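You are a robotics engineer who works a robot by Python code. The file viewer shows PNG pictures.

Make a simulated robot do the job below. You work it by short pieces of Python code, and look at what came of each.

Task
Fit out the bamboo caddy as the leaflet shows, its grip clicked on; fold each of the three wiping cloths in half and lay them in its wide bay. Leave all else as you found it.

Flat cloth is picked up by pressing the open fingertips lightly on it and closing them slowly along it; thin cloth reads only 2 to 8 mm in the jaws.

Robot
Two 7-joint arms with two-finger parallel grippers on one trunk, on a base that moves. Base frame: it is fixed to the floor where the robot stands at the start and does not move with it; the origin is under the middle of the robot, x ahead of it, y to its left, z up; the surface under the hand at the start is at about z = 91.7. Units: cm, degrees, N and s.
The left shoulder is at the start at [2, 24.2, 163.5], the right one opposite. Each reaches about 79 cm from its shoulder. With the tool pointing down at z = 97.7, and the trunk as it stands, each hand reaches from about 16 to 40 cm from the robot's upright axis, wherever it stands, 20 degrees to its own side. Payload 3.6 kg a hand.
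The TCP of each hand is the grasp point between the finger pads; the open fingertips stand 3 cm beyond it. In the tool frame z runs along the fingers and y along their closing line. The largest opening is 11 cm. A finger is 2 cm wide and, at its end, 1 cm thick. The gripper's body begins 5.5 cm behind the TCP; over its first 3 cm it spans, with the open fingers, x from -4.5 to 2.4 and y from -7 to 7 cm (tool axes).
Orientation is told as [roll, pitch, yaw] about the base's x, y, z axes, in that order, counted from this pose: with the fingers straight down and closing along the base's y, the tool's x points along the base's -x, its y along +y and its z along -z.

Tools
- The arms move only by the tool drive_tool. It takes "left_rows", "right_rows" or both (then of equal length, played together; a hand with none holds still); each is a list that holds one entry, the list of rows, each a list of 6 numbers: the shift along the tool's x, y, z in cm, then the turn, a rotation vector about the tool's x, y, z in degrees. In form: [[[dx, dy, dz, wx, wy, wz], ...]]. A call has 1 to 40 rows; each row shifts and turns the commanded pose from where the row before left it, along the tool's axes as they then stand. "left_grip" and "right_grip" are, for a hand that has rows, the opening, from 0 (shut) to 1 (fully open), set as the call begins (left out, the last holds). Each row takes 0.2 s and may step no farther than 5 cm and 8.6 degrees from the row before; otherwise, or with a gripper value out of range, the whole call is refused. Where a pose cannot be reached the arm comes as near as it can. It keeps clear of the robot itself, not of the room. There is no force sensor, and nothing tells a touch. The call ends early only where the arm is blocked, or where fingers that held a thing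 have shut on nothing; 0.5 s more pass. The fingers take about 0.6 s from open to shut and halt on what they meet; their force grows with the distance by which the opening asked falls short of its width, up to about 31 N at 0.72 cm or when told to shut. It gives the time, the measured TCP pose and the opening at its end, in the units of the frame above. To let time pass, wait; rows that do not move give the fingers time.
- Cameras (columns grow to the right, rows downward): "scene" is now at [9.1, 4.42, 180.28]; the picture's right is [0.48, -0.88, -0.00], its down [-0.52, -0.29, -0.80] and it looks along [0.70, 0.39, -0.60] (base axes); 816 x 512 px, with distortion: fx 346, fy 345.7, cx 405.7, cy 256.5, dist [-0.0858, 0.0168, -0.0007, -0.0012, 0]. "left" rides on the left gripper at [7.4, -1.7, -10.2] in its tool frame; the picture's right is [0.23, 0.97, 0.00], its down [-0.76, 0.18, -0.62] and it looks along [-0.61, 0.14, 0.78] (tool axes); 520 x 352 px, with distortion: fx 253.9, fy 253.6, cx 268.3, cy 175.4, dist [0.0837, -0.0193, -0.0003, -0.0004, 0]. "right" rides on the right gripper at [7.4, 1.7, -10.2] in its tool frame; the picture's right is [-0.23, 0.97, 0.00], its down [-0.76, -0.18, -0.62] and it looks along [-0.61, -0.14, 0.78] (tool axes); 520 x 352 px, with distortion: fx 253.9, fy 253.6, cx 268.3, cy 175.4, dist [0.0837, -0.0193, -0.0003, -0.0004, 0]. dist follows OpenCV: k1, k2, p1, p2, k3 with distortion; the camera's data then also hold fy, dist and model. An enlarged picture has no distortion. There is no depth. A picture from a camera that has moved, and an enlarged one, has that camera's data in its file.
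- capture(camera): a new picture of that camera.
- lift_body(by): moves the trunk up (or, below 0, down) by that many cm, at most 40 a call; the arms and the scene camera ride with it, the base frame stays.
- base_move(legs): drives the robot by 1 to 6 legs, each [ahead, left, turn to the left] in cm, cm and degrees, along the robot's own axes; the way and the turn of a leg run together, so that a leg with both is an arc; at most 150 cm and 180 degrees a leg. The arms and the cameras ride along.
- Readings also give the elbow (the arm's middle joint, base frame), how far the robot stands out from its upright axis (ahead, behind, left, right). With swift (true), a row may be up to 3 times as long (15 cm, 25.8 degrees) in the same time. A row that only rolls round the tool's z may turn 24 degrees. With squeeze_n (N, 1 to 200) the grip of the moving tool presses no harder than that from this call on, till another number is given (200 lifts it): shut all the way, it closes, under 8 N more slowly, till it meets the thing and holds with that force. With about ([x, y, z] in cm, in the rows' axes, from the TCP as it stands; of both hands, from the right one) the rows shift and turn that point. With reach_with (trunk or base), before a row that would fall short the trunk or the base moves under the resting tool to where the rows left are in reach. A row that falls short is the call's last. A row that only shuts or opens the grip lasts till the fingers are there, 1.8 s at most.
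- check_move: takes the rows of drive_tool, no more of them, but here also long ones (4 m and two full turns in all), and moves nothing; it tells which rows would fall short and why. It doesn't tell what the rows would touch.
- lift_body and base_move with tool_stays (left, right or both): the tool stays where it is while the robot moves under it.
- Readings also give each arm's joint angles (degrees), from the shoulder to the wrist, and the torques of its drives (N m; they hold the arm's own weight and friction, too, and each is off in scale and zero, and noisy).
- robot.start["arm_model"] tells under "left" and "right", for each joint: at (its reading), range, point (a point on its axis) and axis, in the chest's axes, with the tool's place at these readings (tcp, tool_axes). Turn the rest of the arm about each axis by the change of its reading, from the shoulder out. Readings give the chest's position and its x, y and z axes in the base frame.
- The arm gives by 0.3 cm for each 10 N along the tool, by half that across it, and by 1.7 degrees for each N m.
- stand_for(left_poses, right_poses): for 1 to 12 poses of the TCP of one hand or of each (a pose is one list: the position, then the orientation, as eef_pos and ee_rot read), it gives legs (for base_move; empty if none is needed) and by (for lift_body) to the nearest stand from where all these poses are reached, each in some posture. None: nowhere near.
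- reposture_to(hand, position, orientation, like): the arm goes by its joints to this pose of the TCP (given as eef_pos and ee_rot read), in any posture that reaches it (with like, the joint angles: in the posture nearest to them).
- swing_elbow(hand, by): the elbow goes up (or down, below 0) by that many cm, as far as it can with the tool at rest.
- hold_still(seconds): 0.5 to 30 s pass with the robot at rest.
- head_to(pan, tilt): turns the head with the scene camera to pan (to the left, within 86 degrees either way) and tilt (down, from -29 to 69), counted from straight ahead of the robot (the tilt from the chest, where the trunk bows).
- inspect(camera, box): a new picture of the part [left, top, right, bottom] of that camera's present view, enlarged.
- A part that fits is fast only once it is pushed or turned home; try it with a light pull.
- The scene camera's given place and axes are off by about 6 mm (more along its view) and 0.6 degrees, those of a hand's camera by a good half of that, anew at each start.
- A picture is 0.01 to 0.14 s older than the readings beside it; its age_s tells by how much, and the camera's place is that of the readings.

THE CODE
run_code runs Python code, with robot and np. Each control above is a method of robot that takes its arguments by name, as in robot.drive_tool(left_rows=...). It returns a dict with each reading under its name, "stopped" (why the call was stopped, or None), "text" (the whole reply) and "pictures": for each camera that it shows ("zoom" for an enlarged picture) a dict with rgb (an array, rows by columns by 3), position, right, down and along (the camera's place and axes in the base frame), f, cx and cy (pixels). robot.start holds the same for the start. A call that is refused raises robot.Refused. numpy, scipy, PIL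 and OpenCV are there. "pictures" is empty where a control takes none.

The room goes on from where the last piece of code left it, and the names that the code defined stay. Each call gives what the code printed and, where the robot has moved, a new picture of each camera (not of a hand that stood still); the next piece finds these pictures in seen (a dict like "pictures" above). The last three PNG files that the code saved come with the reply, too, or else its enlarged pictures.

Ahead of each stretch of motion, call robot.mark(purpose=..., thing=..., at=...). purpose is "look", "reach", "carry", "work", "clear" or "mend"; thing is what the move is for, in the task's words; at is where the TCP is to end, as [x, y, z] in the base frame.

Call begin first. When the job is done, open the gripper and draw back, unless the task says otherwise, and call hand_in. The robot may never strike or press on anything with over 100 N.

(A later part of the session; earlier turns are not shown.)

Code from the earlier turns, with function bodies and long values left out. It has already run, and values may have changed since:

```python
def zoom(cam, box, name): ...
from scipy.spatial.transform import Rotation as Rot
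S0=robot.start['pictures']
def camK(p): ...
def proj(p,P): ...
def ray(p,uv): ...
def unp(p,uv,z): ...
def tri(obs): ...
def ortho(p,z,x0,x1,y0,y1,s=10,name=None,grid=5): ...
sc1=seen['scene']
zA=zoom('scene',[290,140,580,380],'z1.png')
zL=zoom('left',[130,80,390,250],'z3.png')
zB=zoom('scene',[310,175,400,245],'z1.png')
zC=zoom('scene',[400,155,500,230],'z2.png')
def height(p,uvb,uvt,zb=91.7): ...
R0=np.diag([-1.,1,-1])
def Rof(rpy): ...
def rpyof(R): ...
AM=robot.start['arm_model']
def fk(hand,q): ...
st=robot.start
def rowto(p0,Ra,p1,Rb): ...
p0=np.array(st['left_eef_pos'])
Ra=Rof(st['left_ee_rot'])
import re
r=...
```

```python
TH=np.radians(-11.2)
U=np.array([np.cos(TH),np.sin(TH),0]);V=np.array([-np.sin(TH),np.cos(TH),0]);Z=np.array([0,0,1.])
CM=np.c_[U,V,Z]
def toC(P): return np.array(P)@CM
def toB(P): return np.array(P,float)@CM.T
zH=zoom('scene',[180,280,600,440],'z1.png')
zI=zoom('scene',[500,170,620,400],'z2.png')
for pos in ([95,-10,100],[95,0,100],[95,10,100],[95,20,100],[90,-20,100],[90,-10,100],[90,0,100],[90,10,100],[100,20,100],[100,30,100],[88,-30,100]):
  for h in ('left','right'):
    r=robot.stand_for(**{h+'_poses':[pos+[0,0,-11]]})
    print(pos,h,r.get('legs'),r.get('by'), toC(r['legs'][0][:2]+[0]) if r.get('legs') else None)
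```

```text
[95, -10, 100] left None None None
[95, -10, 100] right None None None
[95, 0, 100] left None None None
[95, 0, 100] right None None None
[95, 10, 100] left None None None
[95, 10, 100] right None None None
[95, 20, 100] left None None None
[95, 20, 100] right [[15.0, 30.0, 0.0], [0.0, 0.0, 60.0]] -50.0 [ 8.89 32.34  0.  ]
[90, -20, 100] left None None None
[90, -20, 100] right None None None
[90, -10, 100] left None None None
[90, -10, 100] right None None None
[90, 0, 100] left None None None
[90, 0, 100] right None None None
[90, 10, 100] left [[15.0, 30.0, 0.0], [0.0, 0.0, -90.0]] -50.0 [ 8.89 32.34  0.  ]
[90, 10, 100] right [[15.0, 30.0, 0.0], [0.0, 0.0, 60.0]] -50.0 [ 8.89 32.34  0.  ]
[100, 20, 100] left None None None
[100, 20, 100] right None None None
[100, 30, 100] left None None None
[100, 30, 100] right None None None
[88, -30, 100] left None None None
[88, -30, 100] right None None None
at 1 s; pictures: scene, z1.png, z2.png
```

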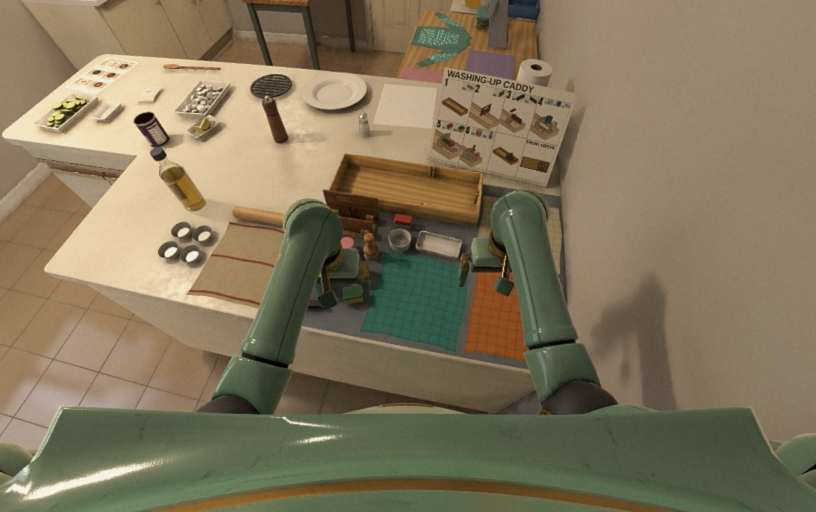

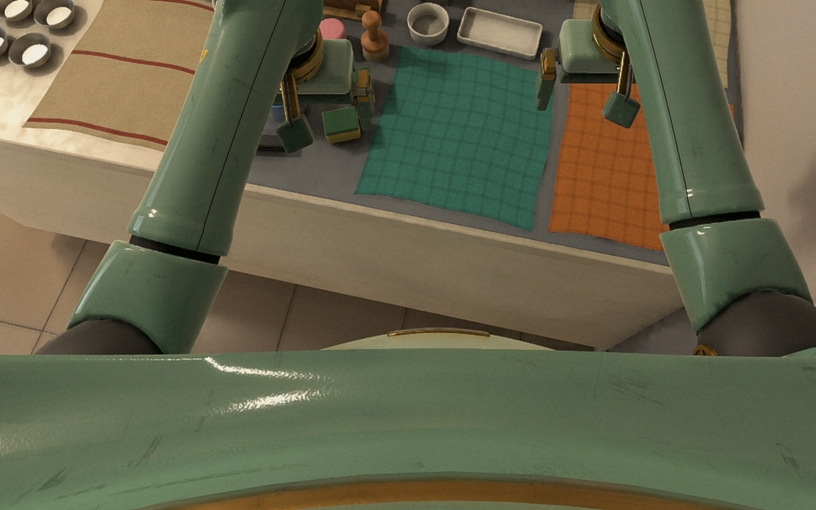

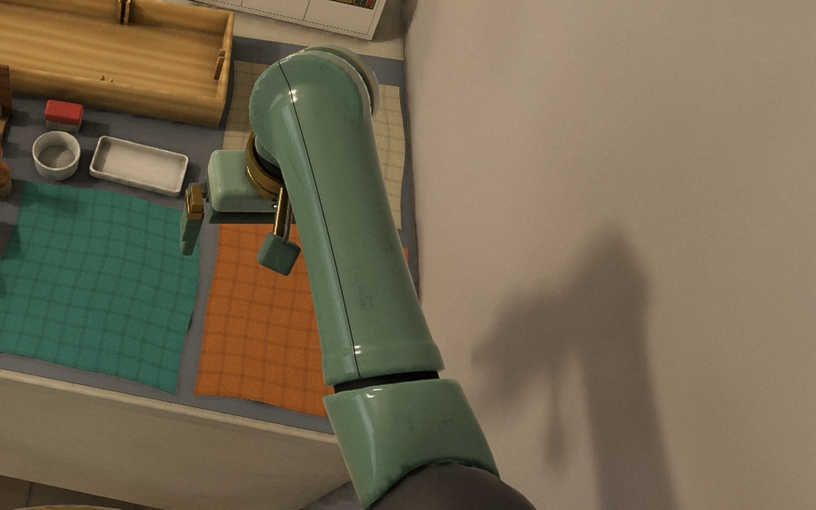

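```python
print('edge',toC(unp(zH,[(250,188),(660,268),(0,137)],91.7)))
print('foot',toC(unp(zH,[(240,270),(598,348),(0,214)],0)))
print('wall',toC(unp(zI,[(404,60),(417,240),(421,310)],91.7)))
print('wall floor',toC(unp(zH,[(598,348),(670,305)],0)))
def orthoC(p,z,u0,u1,v0,v1,s=10,name=None,grid=5):
    q=dict(p)
    for k in ('position','right','down','along'): q[k]=toC(p[k])
    return ortho(q,z,u0,u1,v0,v1,s,name,grid)
orthoC(zA,91.7,28,98,-38,48,12,'z1.png')
orthoC(zL,91.7,32,72,5,45,22,'z2.png');
```

```text
edge [[ 33.76  33.76  91.7 ]
 [ 33.9  -22.78  91.7 ]
 [ 33.98  72.47  91.7 ]]
foot [[ 38.73  62.75   0.  ]
 [ 38.26 -33.74   0.  ]
 [ 40.05 135.18   0.  ]]
wall [[ 94.22 -34.22  91.7 ]
 [ 62.05 -34.56  91.7 ]
 [ 51.94 -34.53  91.7 ]]
wall floor [[ 38.26 -33.74   0.  ]
 [ 52.43 -51.67   0.  ]]
at 1 s; pictures: z1.png, z2.png
```

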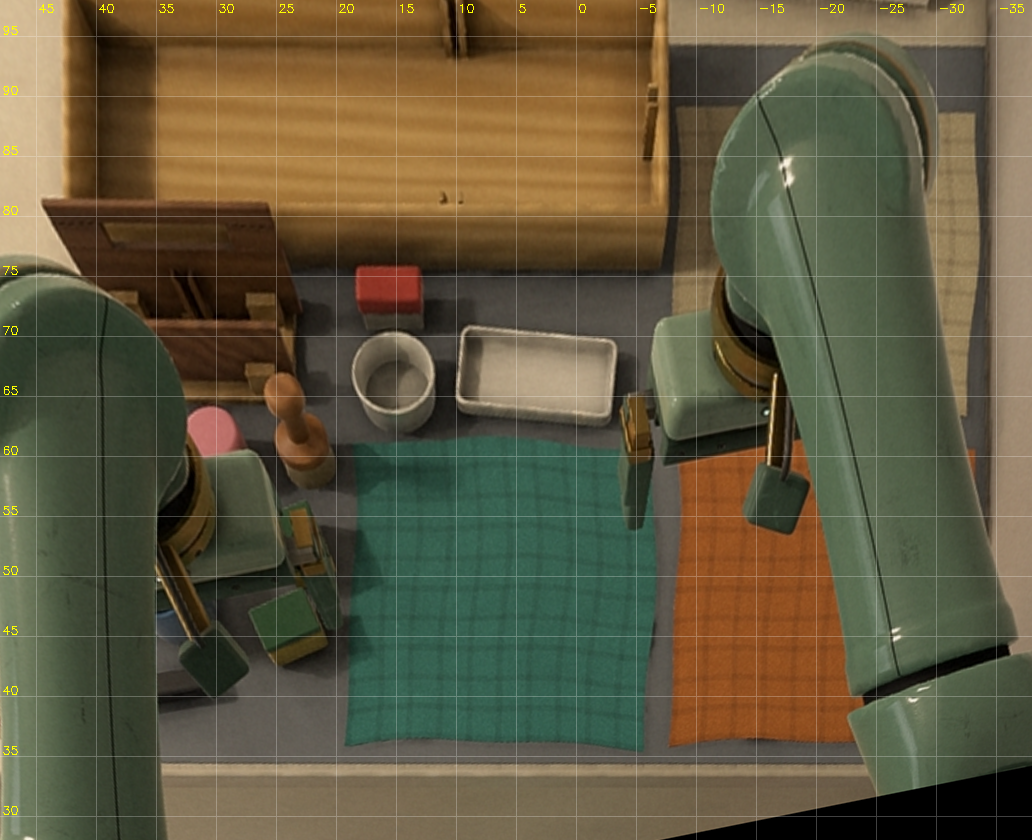

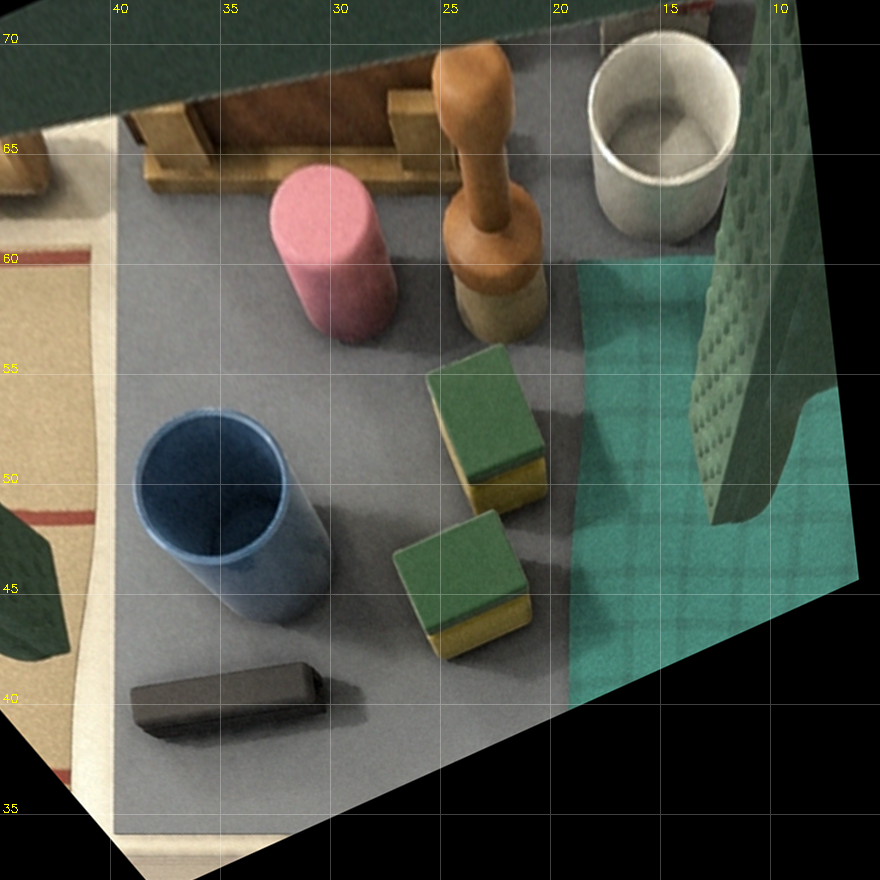

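```python
zL2=zoom('left',[290,95,380,155],'z1.png')
zJ=zoom('scene',[440,230,530,300],'z2.png')
zK=zoom('scene',[380,205,470,265],'z3.png')
print('bottle',toC(unp(sc1,(193,205),91.7)),'mill',toC(unp(sc1,(280,138),91.7)),'pin',toC(unp(sc1,(236,213),94)))
```

```text
bottle [66.63 85.55 91.7 ] mill [103.56  69.49  91.7 ] pin [64.63 67.4  94.  ]
at 1 s; pictures: z1.png, z2.png, z3.png
```

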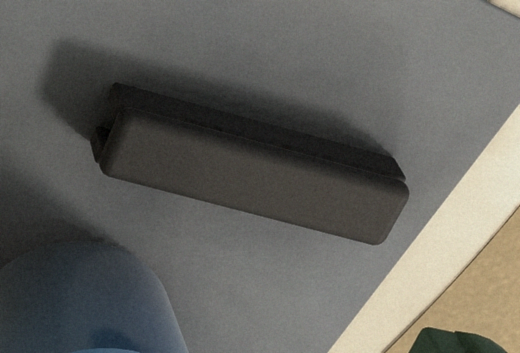

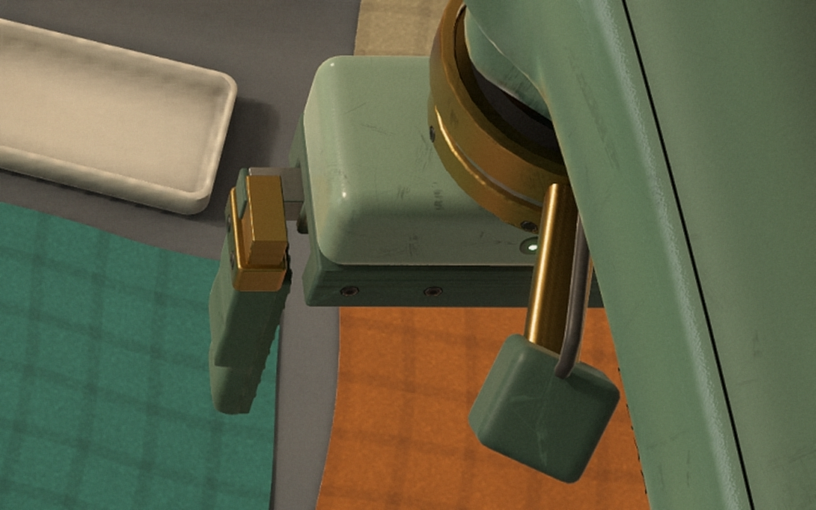

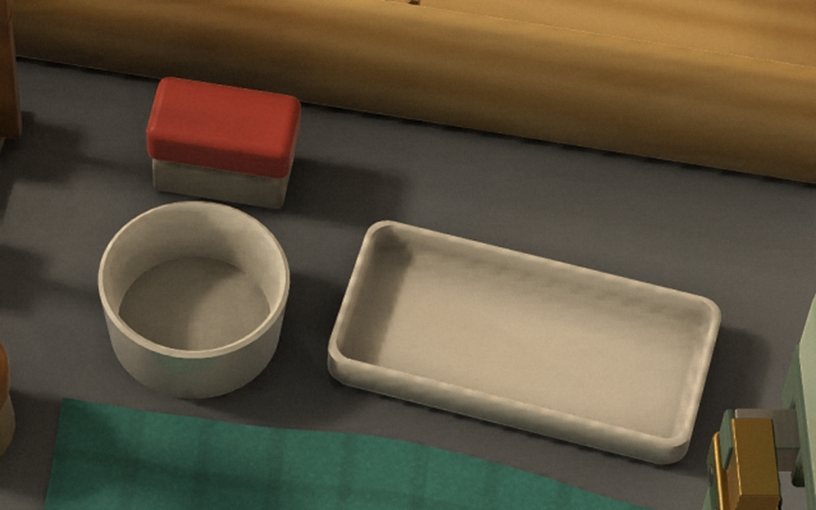

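```python
def toolcam(p,st,hand):
    R=Rof(st[hand+'_ee_rot']);t=np.array(st[hand+'_eef_pos']);q=dict(p)
    q['position']=R.T@(p['position']-t)
    for k in ('right','down','along'): q[k]=R.T@p[k]
    return q
def reax(p,M):
    q=dict(p)
    for k in ('position','right','down','along'): q[k]=M@p[k]
    return q
zR=zoom('right',[0,0,520,352],'z3.png')
tc=toolcam(S0['right'],robot.start,'right'); print(tc['position'],tc['right'],tc['down'],tc['along'])
M=np.array([[0,0,1.],[0,-1,0],[1,0,0]])
ortho(reax(tc,M),1.0,-7,5,-10,10,45,'z1.png',1)
def hC(p,b,t):
    B,T=height(p,b,t); return toC(B),toC(T)
print('tray',hC(zK,(672,463),(678,447)), toC(unp(zK,[(376,218),(724,300),(686,452),(325,357)],93.3)))
print('bowl',hC(zK,(192,396),(190,357)), toC(unp(zK,[(98,278),(290,280),(195,201),(190,357)],95.4)))
print('red',hC(zK,(281,208),(290,168)),toC(unp(zK,[(160,76),(302,97),(293,166),(146,143)],95.2)))
print('cup',hC(zL,(343,117),(352,151)))
print('pink',hC(zL,(248,217),(245,239)))
print('sponge',hC(zL,(280,62),(282,82)),hC(zL,(228,123),(227,146)))
print('grip',hC(zL2,(391,153),(409,184)))
```

```text
[  7.38   1.69 -10.22] [-0.23  0.97 -0.  ] [-0.76 -0.18 -0.62] [-0.61 -0.14  0.78]
tray (array([62.54, -2.5 , 91.7 ]), array([62.53, -2.57, 92.77])) [[69.63  9.11 93.3 ]
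 [68.52 -3.4  93.3 ]
 [62.05 -2.83 93.3 ]
 [63.45  9.81 93.3 ]]
bowl (array([61.99, 14.21, 91.7 ]), array([61.99, 14.24, 94.15])) [[63.73 17.8  95.4 ]
 [64.93 11.35 95.4 ]
 [67.58 15.22 95.4 ]
 [61.17 14.05 95.4 ]]
red (array([70.58, 12.71, 91.7 ]), array([70.63, 12.42, 94.09])) [[72.94 17.62 95.2 ]
 [72.99 12.45 95.2 ]
 [69.9  12.19 95.2 ]
 [69.88 17.47 95.2 ]]
cup (array([44.06, 31.3 , 91.7 ]), array([43.99, 31.39, 96.59]))
pink (array([56.5 , 28.45, 91.7 ]), array([56.55, 28.31, 94.62]))
sponge (array([41.98, 24.95, 91.7 ]), array([41.93, 25.04, 94.99])) (array([48.23, 23.34, 91.7 ]), array([48.19, 23.48, 95.01]))
grip (array([38.37, 37.76, 91.7 ]), array([38.39, 37.75, 93.41]))
at 1 s; pictures: z3.png, z1.png
```

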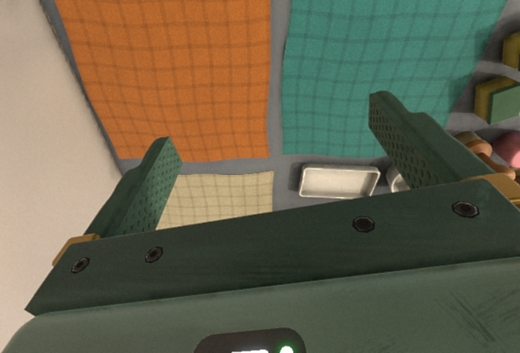

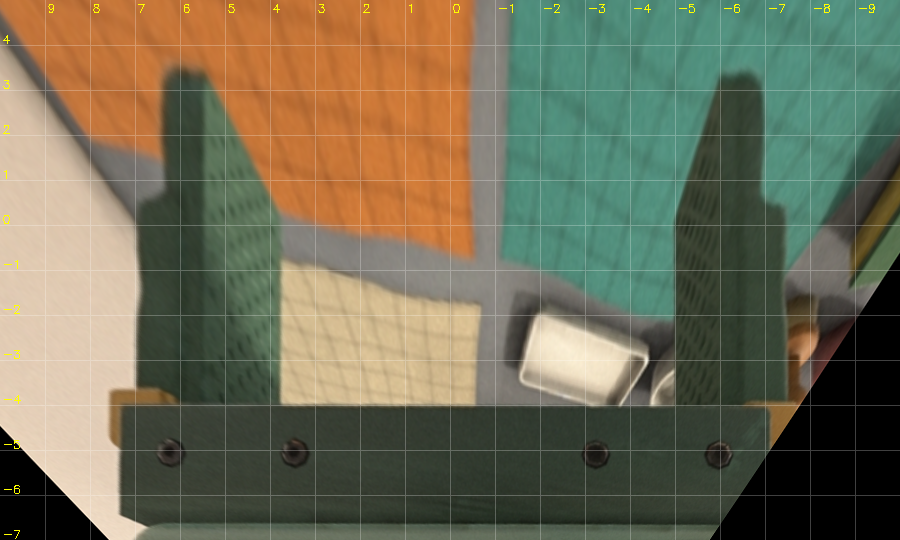

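```python
b=toB([8.8,16.5,0])
robot.mark(purpose="reach", thing="handle board of the caddy", at=toB([44.3,43.8,117.7]).tolist())
r=robot.base_move(legs=[[float(b[0]),float(b[1]),0],[0,0,48.8]])
def show(r):
    s='t=%.1f stopped=%s base=%s chest=%s'%(r['time'],r['stopped'],r['robot x, y, heading'],toC(r['chest position']))
    for h in ('left','right'):
        R=CM.T@Rof(r[h+'_ee_rot'])
        s+='\n %s C=%s rpyC=%s w=%.2f q=%s elbow=%s'%(h,toC(r[h+'_eef_pos']),rpyof(R),r[h+'_width'],np.array(r[h+'_joint angles']),toC(r[h+'_elbow']))
    print(s)
show(r)
if not r['stopped']:
    r=robot.lift_body(by=-30,tool_stays='right'); show(r)
    r=robot.head_to(pan=-55,tilt=42); show(r)
    print(r['text'])
```

```text
t=6.9 stopped=None base=[11.8, 14.66, 49.4] chest=[  8.57  16.67 163.55]
 left C=[ 15.04  57.05 117.13] rpyC=[ 0.1  0.6 60.8] w=11.00 q=[  11.8   -1.2  -17.3   89.2   47.4 -126.7   62.6] elbow=[ -5.77  37.39 133.6 ]
 right C=[ 43.69  44.44 117.72] rpyC=[ 0.3 -0.3 61. ] w=11.00 q=[  14.7   -4.4   -7.6   85.5   41.8 -125.    51.8] elbow=[ 33.46  17.33 134.19]
t=8.0 stopped=None base=[11.8, 14.66, 49.3] chest=[  8.62  16.69 161.01]
 left C=[ 15.18  57.01 114.61] rpyC=[ 0.1  0.6 60.8] w=11.00 q=[  11.8   -1.2  -17.4   89.2   47.4 -126.7   62.7] elbow=[ -5.77  37.39 131.1 ]
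 right C=[ 43.78  44.38 117.74] rpyC=[ 0.4 -0.4 60.9] w=11.00 q=[  15.1   -7.1   -4.8   89.8   43.4 -132.7   53.8] elbow=[ 32.4   18.05 131.91]
t=9.6 stopped=None base=[11.8, 14.66, 49.3] chest=[  8.63  16.68 161.02]
 left C=[ 15.15  57.02 114.58] rpyC=[ 0.1  0.6 60.8] w=11.00 q=[  11.8   -1.1  -17.5   89.2   47.4 -126.6   62.7] elbow=[ -5.77  37.39 131.1 ]
 right C=[ 43.8   44.37 117.7 ] rpyC=[ 0.4 -0.3 60.9] w=11.00 q=[  15.1   -7.1   -4.9   89.7   43.4 -132.6   53.7] elbow=[ 32.4   18.05 131.91]
time: 9.6
left_eef_pos: [25.94, 52.99, 114.58]
left_ee_rot: [0.1, 0.6, 49.6]
left_width: 11.0
left_joint angles: [11.8, -1.1, -17.5, 89.2, 47.4, -126.6, 62.7]
left_joint torques: [9.97, -2.1, 1.66, 6.54, -0.16, -0.13, 0.04]
left_elbow: [1.6, 37.8, 131.1]
right_eef_pos: [51.58, 35.02, 117.7]
right_ee_rot: [0.4, -0.3, 49.7]
right_width: 11.0
right_joint angles: [15.1, -7.1, -4.9, 89.7, 43.4, -132.6, 53.7]
right_joint torques: [10.22, -2.14, -0.75, 5.75, -0.01, -0.13, -0.1]
right_elbow: [35.29, 11.41, 131.91]
trunk travel left (down, up): [-72.3, 4.0]
robot x, y, heading: [11.8, 14.66, 49.3]
stands out: [47.0, 31.0, 30.0, 30.0]
chest position: [11.71, 14.69, 161.02]
chest axes: [[0.6488, 0.761, -0.0008], [-0.761, 0.6488, 0.0], [0.0005, 0.0006, 1.0]]
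head pan, tilt: [-55.0, 42.0]
at 10 s; pictures: scene, right, left
```

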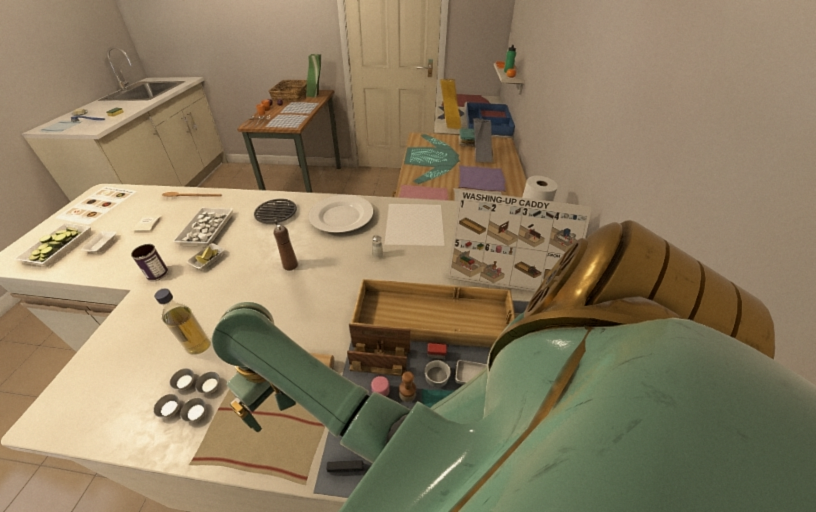

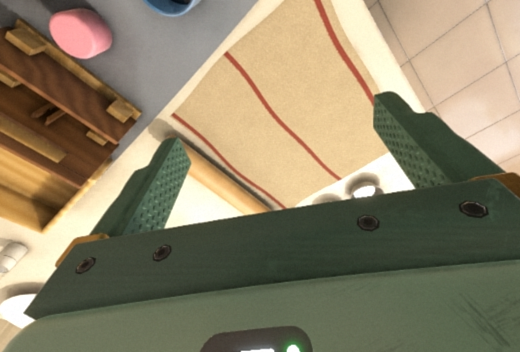

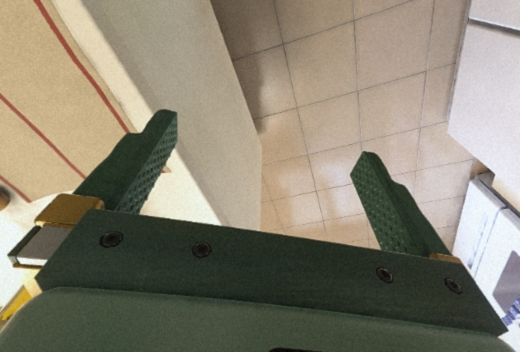

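```python
sc2=seen['scene']; rh2=seen['right']; st2=r
yA=zoom('scene',[335,315,425,380],'z1.png')
yB=zoom('scene',[430,275,530,345],'z2.png')
yC=zoom('scene',[340,270,520,410],'z3.png')
print(toC(yA['position']))
```

```text
[ 17.88  18.44 176.95]
at 10 s; pictures: z1.png, z2.png, z3.png
```

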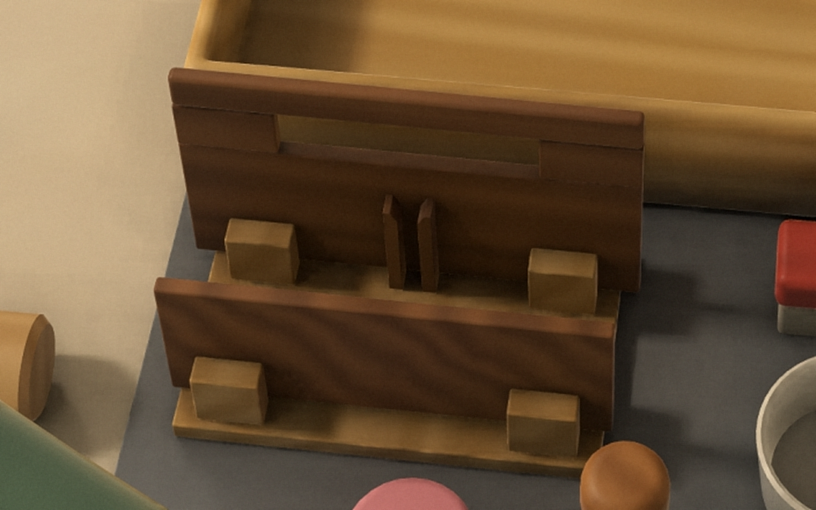

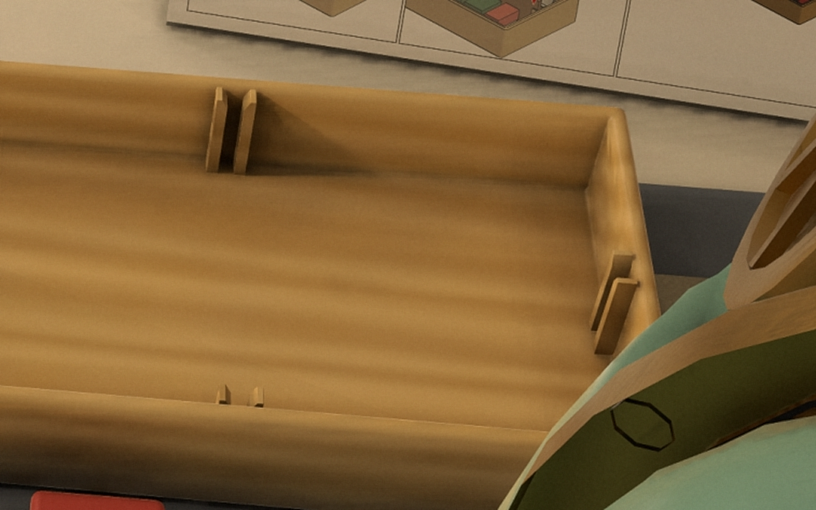

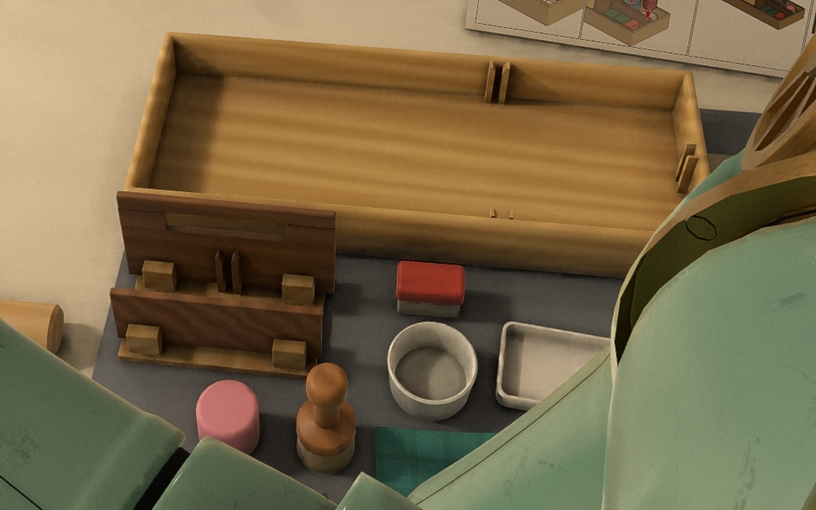

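```python
yR=zoom('right',[0,10,190,240],'z1.png')
def T(*obs):
    X,e=tri(list(obs)); return toC(X),e
print('board TL',T((yA,(170,78)),(zB,(175,113))))
print('board TR',T((yA,(643,122)),(zB,(571,179))))
print('board BR',T((yA,(640,291)),(zB,(585,336))))
print('hole LL',T((yA,(276,152)),(zB,(274,188))))
print('hole LR',T((yA,(540,177)),(zB,(492,222))))
print('div TR',T((yA,(613,330)),(zB,(535,351))))
print('far guide L top',T((yB,(219,88)),(zC,(269,81))))
print('far guide R top',T((yB,(253,90)),(zC,(298,85))))
print('far guide L bot',T((yB,(206,171)),(zC,(259,162))))
print('far guide R bot',T((yB,(233,174)),(zC,(282,165))))
print('near guide L',T((yB,(224,386)),(zC,(216,326))))
print('near guide R',T((yB,(259,388)),(zC,(245,331))))
print('end guide bot',T((yB,(594,353)),(zC,(565,336))))
print('end guide top',T((yB,(616,279)),(zC,(582,266))))
print('end guide2 top',T((yB,(613,255)),(zC,(585,243))))
print('FR corner',T((yB,(624,109)),(zC,(630,123))))
print('cloth corner',T((yC,(376,427)),(zK,(62,399))))
```

```text
board TL (array([ 71.41,  38.89, 102.75]), [0.02, 0.02])
board TR (array([ 71.61,  22.62, 102.2 ]), [0.0, 0.0])
board BR (array([71.06, 22.57, 92.78]), [0.04, 0.04])
hole LL (array([71.59, 35.55, 98.73]), [0.06, 0.06])
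hole LR (array([71.26, 26.12, 99.11]), [0.08, 0.08])
div TR (array([66.31, 23.12, 97.71]), [0.01, 0.01])
far guide L top (array([93.2 , 10.59, 97.12]), [0.04, 0.04])
far guide R top (array([93.03,  9.13, 97.3 ]), [0.02, 0.02])
far guide L bot (array([92.68, 10.71, 92.14]), [0.03, 0.03])
far guide R bot (array([92.41,  9.52, 92.4 ]), [0.05, 0.05])
near guide L (array([77.27, 10.45, 97.04]), [0.04, 0.04])
near guide R (array([77.28,  9.1 , 97.04]), [0.01, 0.01])
end guide bot (array([84.12, -5.57, 92.21]), [0.03, 0.03])
end guide top (array([84.28, -5.55, 96.95]), [0.02, 0.02])
end guide2 top (array([85.28, -5.5 , 97.35]), [0.08, 0.08])
FR corner (array([93.56, -6.96, 97.31]), [0.05, 0.05])
cloth corner (array([60.9 , 18.58, 91.86]), [0.01, 0.01])
at 10 s; pictures: z1.png
```

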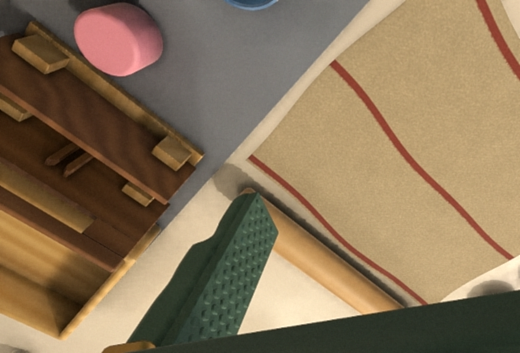

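```python
def RC(rpy): return CM@Rof(rpy)   # tool orientation from counter-frame rpy
def chest_of(r): return np.array(r['chest position']), np.array(r['chest axes']).T
def chest_pred(ub,vb,phi,d):
    off=np.interp(d,[0,10,25,40,50,60,70],[0,.3,1.6,4.5,7.5,11,15])
    pit=np.degrees(off/45)
    Rc=CM@Rot.from_euler('ZY',[phi,pit],degrees=True).as_matrix()
    return toB([ub+off*np.cos(np.radians(phi)),vb+off*np.sin(np.radians(phi)),163.5-d]),Rc
def rod(a,t):
    K=np.array([[0,-a[2],a[1]],[a[2],0,-a[0]],[-a[1],a[0],0]]); return np.eye(3)+np.sin(t)*K+(1-np.cos(t))*K@K
_AX={h:[np.array(a)/np.linalg.norm(a) for a in AM[h]['axis']] for h in AM}
_PT={h:np.array(AM[h]['point']) for h in AM}
def fk(hand,q):
    m=AM[hand]; R=np.eye(3); t=np.zeros(3); pts=[];axs=[]
    for i in range(7):
        a=_AX[hand][i];p=_PT[hand][i]
        pts.append(R@p+t);axs.append(R@a)
        Ri=rod(a,np.radians(q[i]-m['at'][i]))
        t=R@(p-Ri@p)+t; R=R@Ri
    return R@np.array(m['tcp'])+t, R@np.array(m['tool_axes']).T, np.array(pts),np.array(axs)
def swivel(hand,pts):
    s,e,w=pts[1],pts[3],pts[5]; n=(w-s)/np.linalg.norm(w-s)
    d=np.array([0,0,-1.]);d=d-n*(d@n);d/=np.linalg.norm(d)
    o=np.cross(d,n)*(-1 if hand=='right' else 1)*-1
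    return np.degrees(np.arctan2((e-s)@o,(e-s)@d))
from scipy.optimize import least_squares
def ik(hand,ch,pB,RB,sw,q0):
    pc=ch[1].T@(np.array(pB)-ch[0]);Rc=ch[1].T@RB
    rg=np.array(AM[hand]['range'])
    def f(q):
        p,R,pts,_=fk(hand,q)
        return np.r_[p-pc,Rot.from_matrix(R@Rc.T).as_rotvec()*30,(swivel(hand,pts)-sw)*.1]
    s=least_squares(f,np.clip(q0,rg[:,0]+.1,rg[:,1]-.1),bounds=(rg[:,0],rg[:,1]),max_nfev=60)
    pts=fk(hand,s.x)[2]@ch[1].T+ch[0]
    return s.x,np.linalg.norm(s.fun),toC(pts[3])
print(swivel('right',fk('right',st2['right_joint angles'])[2]),swivel('left',fk('left',st2['left_joint angles'])[2]))
print(swivel('right',fk('right',[15,40,-5,90,43,-130,53])[2]))
```

```text
-6.497656253005312 3.081778671665403
44.461058822116364
at 10 s; pictures: none, as the robot has not moved
```

```python
keys={'via':([58,38,116],[0,20,88]),'board':([71.7,31,101.5],[0,25,90]),'boardup':([71.7,31,111],[0,25,90]),'slotup':([84.8,9.9,108],[0,25,180]),'slot':([84.8,9.9,101.5],[0,25,180]),
'grip':([39.7,33.5,95],[0,0,98]),'gripon':([84.8,9.9,106],[0,0,180]),'div':([66.6,31,98],[0,0,90]),'divin':([84.8,1.7,98],[0,0,90]),'cup':([46.5,30,98],[0,0,180]),'cupin':([89,2.5,99],[0,20,180]),'tray':([65.5,-3,95],[0,0,175]),'sponge':([44,23,97],[0,0,25])}
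def bend(q): return np.degrees(np.arccos(.25+.75*np.cos(np.radians(q[5]))))
for d in (20,28,36):
  ch=chest_pred(8.6,16.7,60.7,d); print('d',d)
  for k,(p,o) in keys.items():
    out=[]
    for sw in (45,80):
        q,e,el=ik('right',ch,toB(p),RC(o),sw,[30,50,0,60,40,-100,50-(o[2]-60)*.8])
        out.append('%s e%.1f b%.0f el%s'%(np.round(q).astype(int),e,bend(q),np.round(el).astype(int)))
    print('  %-8s'%k,' | '.join(out))
```

```text
d 20
  via      [  54   44  -52   90  141 -164   83] e2.0 b118 el[ 59  16 130] | [  68   48  -73   90  132 -139   66] e0.0 b108 el[ 60  16 135]
  board    [  41   33  -25   50   74 -131   13] e0.0 b104 el[ 54  17 124] | [  53   43  -65   50   98 -115   14] e0.0 b94 el[ 58  16 129]
  boardup  [  43   40  -27   65  109 -164   44] e0.5 b118 el[ 57  14 127] | [  60   52  -65   66  114 -133   31] e0.0 b105 el[ 60  13 133]
  slotup   [  -6   46   32   82   57  -94 -119] e0.0 b78 el[ 52  -4 123] | [ -22   66   18   82   70  -75 -107] e0.0 b63 el[ 55  -8 131]
  slot     [  -3   42   27   72   50  -80 -125] e0.0 b68 el[ 51  -3 121] | [ -12   61    5   72   63  -65 -111] e0.0 b55 el[ 55  -6 128]
  grip     [  10   32  -45  108   64 -109   45] e0.0 b90 el[ 47   6 117] | [ 41  43 -87 108  69 -86  58] e0.0 b72 el[ 56  12 125]
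  gripon   [  17   54   16   51   78 -109 -124] e0.0 b90 el[ 57   1 127] | [  17   68  -17   51  101  -92 -124] e0.0 b77 el[ 59  -1 132]
  div      [  15   36  -10   79   72 -109    7] e0.0 b90 el[ 51   6 120] | [ 30  55 -48  79  87 -86  11] e0.0 b72 el[ 58   5 127]
  divin    [ 23  55  14  21  68 -85 -63] e0.0 b72 el[ 58   3 128] | [ 23  61 -21  21  99 -78 -63] e0.0 b66 el[ 59   2 129]
  cup      [   0   35  -25  113   69 -116  -48] e0.0 b95 el[ 47   1 117] | [ 28  55 -66 113  73 -90 -36] e0.0 b76 el[ 57   5 126]
  cupin    [   7   50   26   43   56  -70 -149] e0.0 b59 el[ 55  -1 125] | [   2   62   -4   43   79  -57 -142] e0.0 b49 el[ 57  -3 129]
  tray     [ -26   22   50   90   68 -106 -126] e0.0 b88 el[ 37  -9 118] | [ -44   39   34   90   78  -82 -118] e0.0 b70 el[ 42 -16 126]
  sponge   [ -18   34  -16  123   61 -112  102] e0.0 b92 el[ 43  -6 118] | [  7  59 -54 123  63 -90 119] e0.0 b75 el[ 55  -2 126]
d 28
  via      [  73   51  -66   96  158 -164   90] e3.0 b118 el[ 62  16 129] | [  79   51  -74   95  154 -155   82] e0.0 b115 el[ 62  16 131]
  board    [  41   40  -23   68  107 -164   43] e0.2 b118 el[ 57  14 118] | [  58   53  -64   68  112 -131   30] e0.0 b104 el[ 61  13 125]
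  boardup  [  60   55  -52   76  137 -164   56] e2.6 b118 el[ 61  12 126] | [  70   58  -68   76  134 -150   47] e0.0 b114 el[ 62  12 129]
  slotup   [  -8   51   39   91   70 -109 -111] e0.0 b89 el[ 53  -5 117] | [ -40   70   41   91   80  -84 -103] e0.0 b71 el[ 56 -10 128]
  slot     [  -8   47   34   85   60  -96 -117] e0.0 b80 el[ 52  -4 115] | [ -28   67   24   85   72  -76 -106] e0.0 b64 el[ 55  -9 124]
  grip     [  13   35  -42  123   81 -130   62] e0.0 b104 el[ 49   7 110] | [ 49  49 -85 123  80 -99  68] e0.0 b82 el[ 59  12 120]
  gripon   [  12   59   23   63   93 -127 -109] e0.0 b102 el[ 58  -1 121] | [   2   77    1   63  109 -102 -114] e0.0 b85 el[ 60  -4 128]
  div      [  16   41   -5   93   88 -128   22] e0.0 b102 el[ 53   5 113] | [ 32  64 -44  93  96 -97  21] e0.0 b81 el[ 60   3 123]
  divin    [   3   56   32   51   79 -109  -43] e0.0 b90 el[ 56  -2 119] | [ -8  69  10  51 102 -91 -43] e0.0 b76 el[ 58  -5 125]
  cup      [   3   38  -20  127   90 -138  -28] e0.0 b108 el[ 49   2 110] | [  34   61  -63  127   86 -102  -27] e0.0 b85 el[ 59   4 121]
  cupin    [  -4   52   37   62   64  -88 -137] e0.0 b74 el[ 54  -4 118] | [ -20   67   20   62   82  -70 -131] e0.0 b59 el[ 56  -7 124]
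  tray     [ -30   23   57  104   83 -124 -113] e0.0 b100 el[ 38 -11 111] | [ -55   40   47  104   88  -93 -110] e0.0 b78 el[ 42 -18 122]
  sponge   [ -17   37  -11  138   81 -133  120] e0.0 b105 el[ 45  -5 111] | [   7   66  -45  138   76 -102  128] e0.0 b85 el[ 57  -2 121]
d 36
  via      [  98   55  -84  100  164 -154   84] e4.3 b115 el[ 63  16 129] | [ 105   54  -93   99  164 -149   80] e1.1 b113 el[ 63  16 131]
  board    [  56   56  -47   80  136 -164   58] e2.4 b118 el[ 62  12 117] | [  68   60  -66   80  131 -147   46] e0.0 b112 el[ 63  11 120]
  boardup  [  86   64  -77   83  155 -164   62] e3.8 b118 el[ 64  11 126] | [  90   63  -82   83  157 -164   63] e0.4 b118 el[ 64  11 126]
  slotup   [ -11   58   48   96   85 -122 -101] e0.0 b99 el[ 56  -6 113] | [ 115  108 -108   96   92  -92 -101] e0.0 b77 el[ 56 -10 124]
  slot     [ -11   52   43   94   74 -111 -109] e0.0 b91 el[ 54  -5 110] | [ -49   70   51   94   83  -85 -103] e0.0 b71 el[ 56 -10 121]
  grip     [  20   36  -39  136  115 -161   95] e0.0 b117 el[ 52  10 103] | [  58   52  -82  136   96 -111   80] e0.0 b91 el[ 61  14 115]
  gripon   [  10   66   29   70  111 -144  -94] e0.0 b111 el[ 60  -1 116] | [ -33   83   42   70  120 -111 -107] e0.0 b91 el[ 60  -5 125]
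  div      [  19   47   -1  104  112 -149   43] e0.0 b113 el[ 56   6 107] | [  37   72  -40  104  108 -106   30] e0.0 b88 el[ 62   3 119]
  divin    [  -6   60   43   64   94 -126  -29] e0.0 b101 el[ 57  -4 113] | [ -36   74   41   64  111 -101  -34] e0.0 b84 el[ 58  -8 121]
  cup      [  12   44  -19  139  126 -164    5] e0.4 b118 el[ 54   5 105] | [  44   67  -59  139  102 -113  -16] e0.0 b92 el[ 62   5 117]
  cupin    [ -11   57   47   73   75 -102 -128] e0.0 b85 el[ 55  -5 112] | [ -44   71   48   73   90  -79 -125] e0.0 b67 el[ 56  -9 120]
  tray     [ -34   27   66  113  105 -142  -96] e0.0 b110 el[ 39 -12 106] | [ -64   40   62  113  101 -101 -105] e0.0 b84 el[ 42 -19 118]
  sponge   [  -5   41   -7  144  121 -164  153] e2.9 b118 el[ 50  -1 104] | [  17   70  -40  144   96 -112  135] e2.9 b92 el[ 60   0 116]
at 10 s; pictures: none, as the robot has not moved
```

```python
ch=chest_of(st2)
pT=toB([71.7,32.5,131.0]);RT=RC([0,20,90])
q,e,el=ik('right',ch,pT,RT,70,[50,48,-50,60,100,-125,25]);print(q,e,el,bend(q))
qa=np.array(st2['right_joint angles'])
for t in np.linspace(0,1,6):
    p,R,pts,_=fk('right',qa+(q-qa)*t); print(toC(ch[0]+ch[1]@p),toC(ch[0]+ch[1]@pts[3]))
robot.mark(purpose="reach", thing="handle board of the caddy", at=toB([71.7,32.5,111.5]).tolist())
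r=robot.reposture_to(hand='right',position=pT.tolist(),orientation=rpyof(RT).tolist(),like=q.tolist());show(r)
if not r['stopped']:
    r=robot.lift_body(by=-19.5);show(r);print(r['text'][:300]);print(r['chest axes'])
```

```text
[  56.17   48.85  -52.89   65.24  112.69 -139.4    32.39] 1.5897550175455277e-12 [ 59.36  12.84 150.09] 108.63164481962993
[ 43.75  44.38 117.75] [ 32.39  18.04 131.94]
[ 47.65  46.3  119.9 ] [ 39.27  18.86 133.53]
[ 52.69  45.87 121.82] [ 45.72  18.96 136.51]
[ 58.88  43.31 124.07] [ 51.4   18.09 140.56]
[ 65.54  38.78 127.13] [ 56.02  16.06 145.25]
[ 71.7  32.5 131. ] [ 59.36  12.84 150.09]
t=11.8 stopped=None base=[11.8, 14.66, 49.3] chest=[  8.64  16.72 160.98]
 left C=[ 15.13  57.03 114.53] rpyC=[ 0.1  0.6 60.8] w=11.00 q=[  11.8   -1.1  -17.5   89.2   47.4 -126.6   62.7] elbow=[ -5.79  37.41 130.99]
 right C=[ 71.74  32.49 131.01] rpyC=[-0.2 20.  89.9] w=11.00 q=[  56.2   49.2  -53.1   65.7  112.9 -139.4   32.7] elbow=[ 59.36  12.65 150.08]
t=14.8 stopped=None base=[11.8, 14.66, 49.3] chest=[  8.98  17.26 141.46]
 left C=[15.16 56.97 95.09] rpyC=[ 0.1  0.6 60.8] w=11.00 q=[  11.6   -1.2  -17.4   91.1   47.5 -127.6   63.2] elbow=[ -5.78  37.4  111.3 ]
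 right C=[ 71.76  32.47 111.52] rpyC=[-0.1 19.9 89.9] w=11.00 q=[  63.8   53.2  -67.    68.2  116.3 -130.4   30.1] elbow=[ 60.77  12.33 132.89]
time: 14.8
left_eef_pos: [25.94, 52.94, 95.09]
left_ee_rot: [0.1, 0.6, 49.6]
left_width: 11.0
left_joint angles: [11.6, -1.2, -17.4, 91.1, 47.5, -127.6, 63.2]
left_joint torques: [9.91, -1.52, 1.18, 6.55, -0.2, -0.08, 0.01]
left_elbow: [1.59, 37.81, 111.3]
right_eef_pos: [76.7, 17.91, 111.52]
right_
[[0.6487, 0.7608, -0.02], [-0.7609, 0.6488, 0.0001], [0.013, 0.0152, 0.9998]]
at 15 s; pictures: scene, right, left
```

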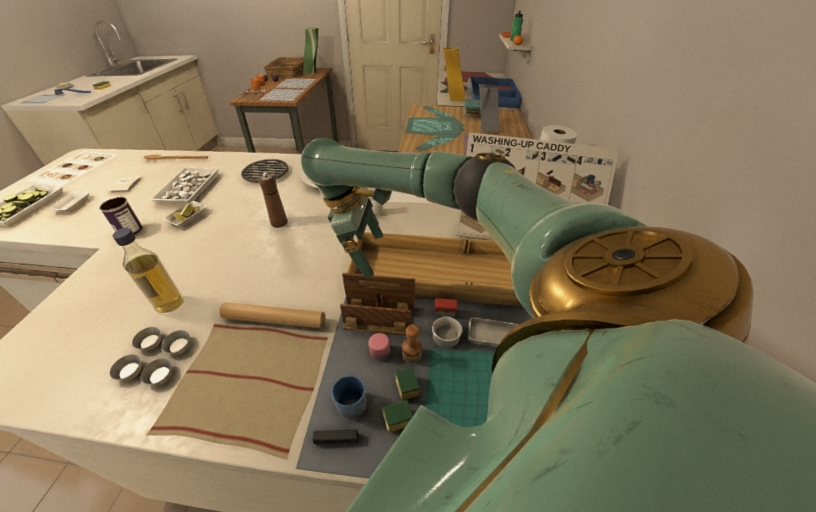

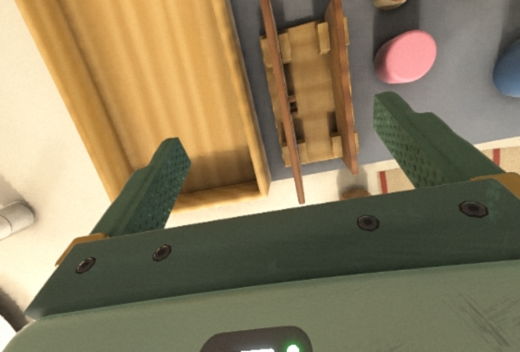

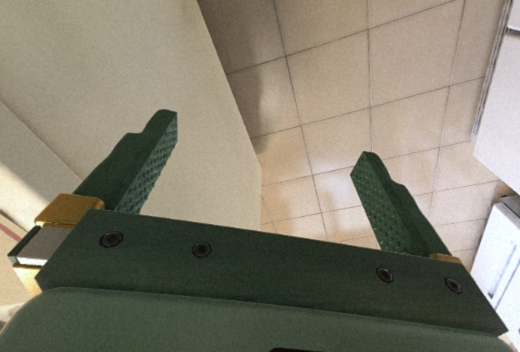

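```python
sc3=seen['scene'];rh3=seen['right'];st3=r
xA=zoom('scene',[325,225,435,345],'z1.png')
xR=zoom('right',[230,0,420,240],'z2.png')
orthoC(rh3,102.5,64,80,22,42,40,'z3.png',1);
```

```text
at 15 s; pictures: z1.png, z2.png, z3.png
```

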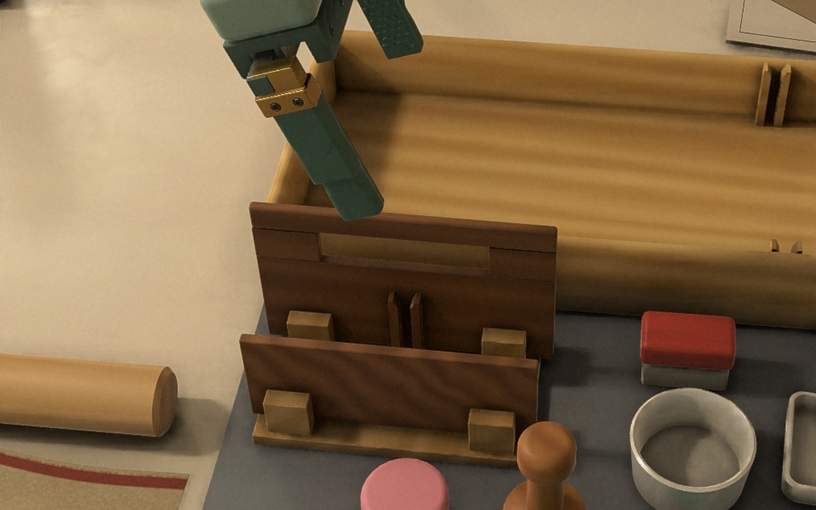

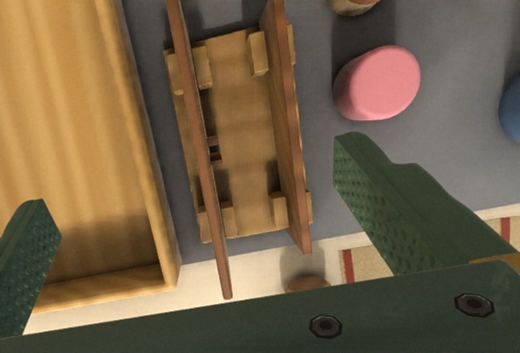

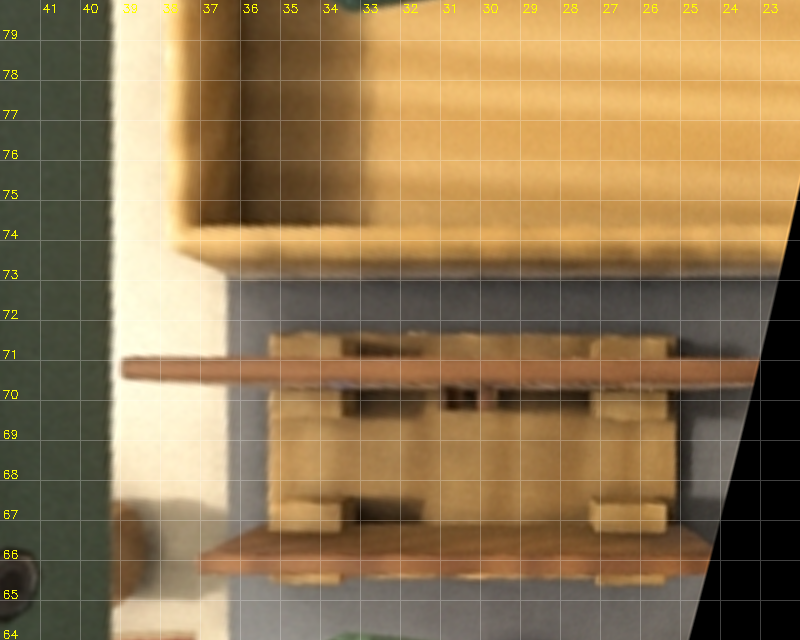

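```python
fL=zoom('right',[70,125,250,285],'z1.png')
fR=zoom('right',[340,80,520,240],'z2.png')
xB=zoom('scene',[305,320,465,455],'z3.png')
```

```text
at 15 s; pictures: z1.png, z2.png, z3.png
```

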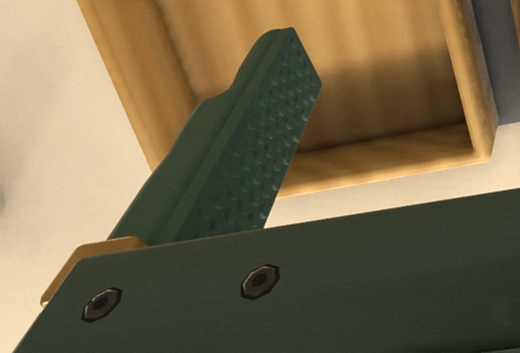

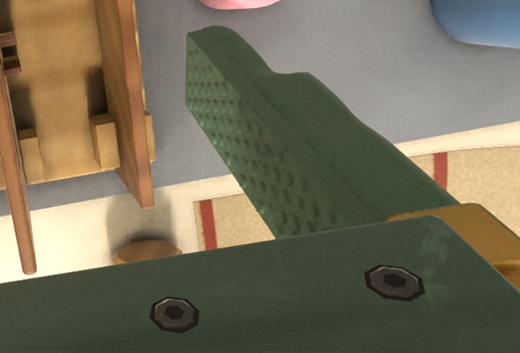

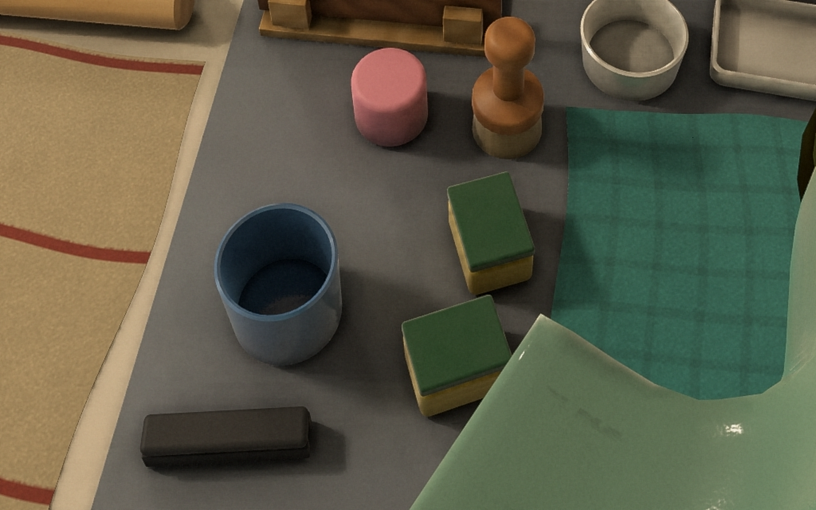

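```python
def adj(p,x,c0=None):
    q=dict(p);dR=Rot.from_rotvec(np.radians(x[3:6])).as_matrix()
    q['position']=p['position']+x[:3]
    for k in ('right','down','along'): q[k]=dR@p[k]
    return q
tL=toolcam(fL,st3,'right');tR=toolcam(fR,st3,'right')
def res(x):
    a,zt,y1,y2,zs,hw=x[6:12]
    L=adj(tL,x);R_=adj(tR,x)
    e=[(proj(L,[[a,-hw,zt],[-a,-hw,zt],[2.45,-y1,zs],[2.45,-y2,zs]])-np.array([(292,27),(322,85),(101,304),(260,282)])).ravel()/1.5,
       (proj(R_,[[a,hw,zt],[-a,hw,zt],[2.45,y2,zs],[2.45,y1,zs]])-np.array([(187,33),(186,103),(174,314),(394,282)])).ravel()/1.5,
       x[:3]/.25,x[3:6]/.3,[(a-1)/.15,(zt-3)/.15,(hw-5.5)/.05]]
    return np.concatenate(e)
s=least_squares(res,np.r_[np.zeros(6),1,3,4.6,2.5,-6,5.5]);print(s.x,s.fun)
HC={'right':s.x[:6].copy()}
def handcam(p,st,hand='right'):
    t=adj(toolcam(p,st,hand),HC[hand]);R=Rof(st[hand+'_ee_rot']);q=dict(p)
    q['position']=R@t['position']+np.array(st[hand+'_eef_pos'])
    for k in ('right','down','along'): q[k]=R@t[k]
    return q
h3=handcam(xR,st3)
print('board top far end',toC(unp(h3,(228,298),102.5)),'near',toC(unp(h3,(174,2),102.5)))
print('div top',toC(unp(h3,(307,252),98.2)),toC(unp(h3,(277,2),98.2)))
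print('TL',T((xA,(251,204)),(yA,(173,68)),(zB,(178,105))), T((xA,(556,227)),(yA,(642,111)),(zB,(572,169))))
print('TL hand+scene',T((xA,(251,207)),(h3,(228,298))))
print('div TL',T((xA,(241,337)),(yA,(157,283))),T((xA,(241,337)),(h3,(307,252))))
```

```text
[-0.25 -0.42  0.08 -0.04 -0.15 -0.09  0.96  2.97  4.5   2.47 -6.34  5.53] [ 0.43  0.16  0.15 -0.33  0.04  0.54 -0.2  -0.27  0.33 -0.14 -0.25  0.46
 -0.14 -0.04 -0.06 -0.18 -1.   -1.7   0.31 -0.12 -0.51 -0.29 -0.27 -0.19
  0.64]
board top far end [ 71.17  39.17 102.5 ] near [ 71.02  23.56 102.5 ]
div top [65.49 38.78 98.2 ] [65.53 23.75 98.2 ]
TL (array([ 72.03,  38.98, 102.44]), [0.1, 0.01, 0.1]) (array([ 71.89,  22.63, 102.43]), [0.08, 0.06, 0.04])
TL hand+scene (array([ 71.13,  38.76, 103.07]), [0.12, 0.12])
div TL (array([66.26, 38.66, 98.2 ]), [0.04, 0.04]) (array([65.64, 38.42, 98.99]), [0.05, 0.05])
at 15 s; pictures: none, as the robot has not moved
```

```python
from scipy.spatial.transform import Slerp
last=st3
def pose(hand,r=None):
    r=r or last
    return toC(r[hand+'_eef_pos']), CM.T@Rof(r[hand+'_ee_rot'])
def asR(o): return Rof(o) if np.ndim(o)==1 else np.array(o)
def mkpath(p,R,wps,ns=None,smooth=1):
    P=[np.array(p,float)];RR=[R]
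    for i,w in enumerate(wps):
        p1=np.array(w[0],float);R1=RR[-1] if w[1] is None else asR(w[1]);v=w[2] if len(w)>2 else 3.5
        pa,Ra=P[-1],RR[-1];rv=Rot.from_matrix(Ra.T@R1).as_rotvec()
        n=ns[i] if ns else max(1,int(np.ceil(max(np.linalg.norm(p1-pa)/v,np.degrees(np.linalg.norm(rv))/7.8))))
        for k in range(1,n+1):
            P.append(pa+(p1-pa)*k/n);RR.append(Ra@Rot.from_rotvec(rv*k/n).as_matrix())
    P=np.array(P)
    for _ in range(smooth):
        if len(P)>2: P[1:-1]=.25*P[:-2]+.5*P[1:-1]+.25*P[2:]
    return P,RR
def torows(P,RR): return [[float(x) for x in rowto(P[i],RR[i],P[i+1],RR[i+1])] for i in range(len(P)-1)]
def brief(r,hands=('right',)):
    s='t=%.1f stopped=%s chestz=%.1f'%(r['time'],r['stopped'],r['chest position'][2])
    for h in hands:
        p,R=pose(h,r)
        s+='\n %s C=%s rpy=%s w=%.2f q=%s el=%s tq=%s'%(h,p,rpyof(R),r[h+'_width'],np.round(r[h+'_joint angles']).astype(int),np.round(toC(r[h+'_elbow'])).astype(int),np.array(r[h+'_joint torques']))
    print(s)
    ex=[l for l in r['text'].split('\n') if not re.match(r'(time|left_|right_|trunk travel|robot x|stands out|chest |head pan)',l)]
    if ex: print('  !!',ex)
def chk(rows,hand):
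    c=robot.check_move(**{hand+'_rows':[rows]}); return c
def go(wps,hand='right',grip=None,dry=False,start=None,smooth=1,**kw):
    global last
    p,R=start or pose(hand)
    P,RR=mkpath(p,R,wps,smooth=smooth);rows=torows(P,RR)
    if len(rows)<=40:
        c=chk(rows,hand);t=c['text']
        if dry or 'would fall short: row' in t:
            print('CHECK',len(rows),t)
            if not dry: raise RuntimeError('falls short')
            return
    else: raise RuntimeError('too many rows %d'%len(rows))
    a={hand+'_rows':[rows]}
    if grip is not None: a[hand+'_grip']=float(np.clip(grip/11,0,1))
    last=robot.drive_tool(**a,**kw);brief(last,(hand,))
    return last
def grip(w,hand='right',n=1,**kw):
    global last
    last=robot.drive_tool(**{hand+'_rows':[[[0]*6]*n],hand+'_grip':float(np.clip(w/11,0,1))},**kw);brief(last,(hand,));return last
def mark(purpose,thing,atC): robot.mark(purpose=purpose,thing=thing,at=[round(float(x),1) for x in toB(atC)])
o=[0,20,89.5]
go([([71.1,31.9,106.5],o,2),([71.1,31.1,101.3],o,1.8)],grip=3.5,dry=True)
```

```text
CHECK 6 every row is in reach
at 15 s; pictures: scene
```

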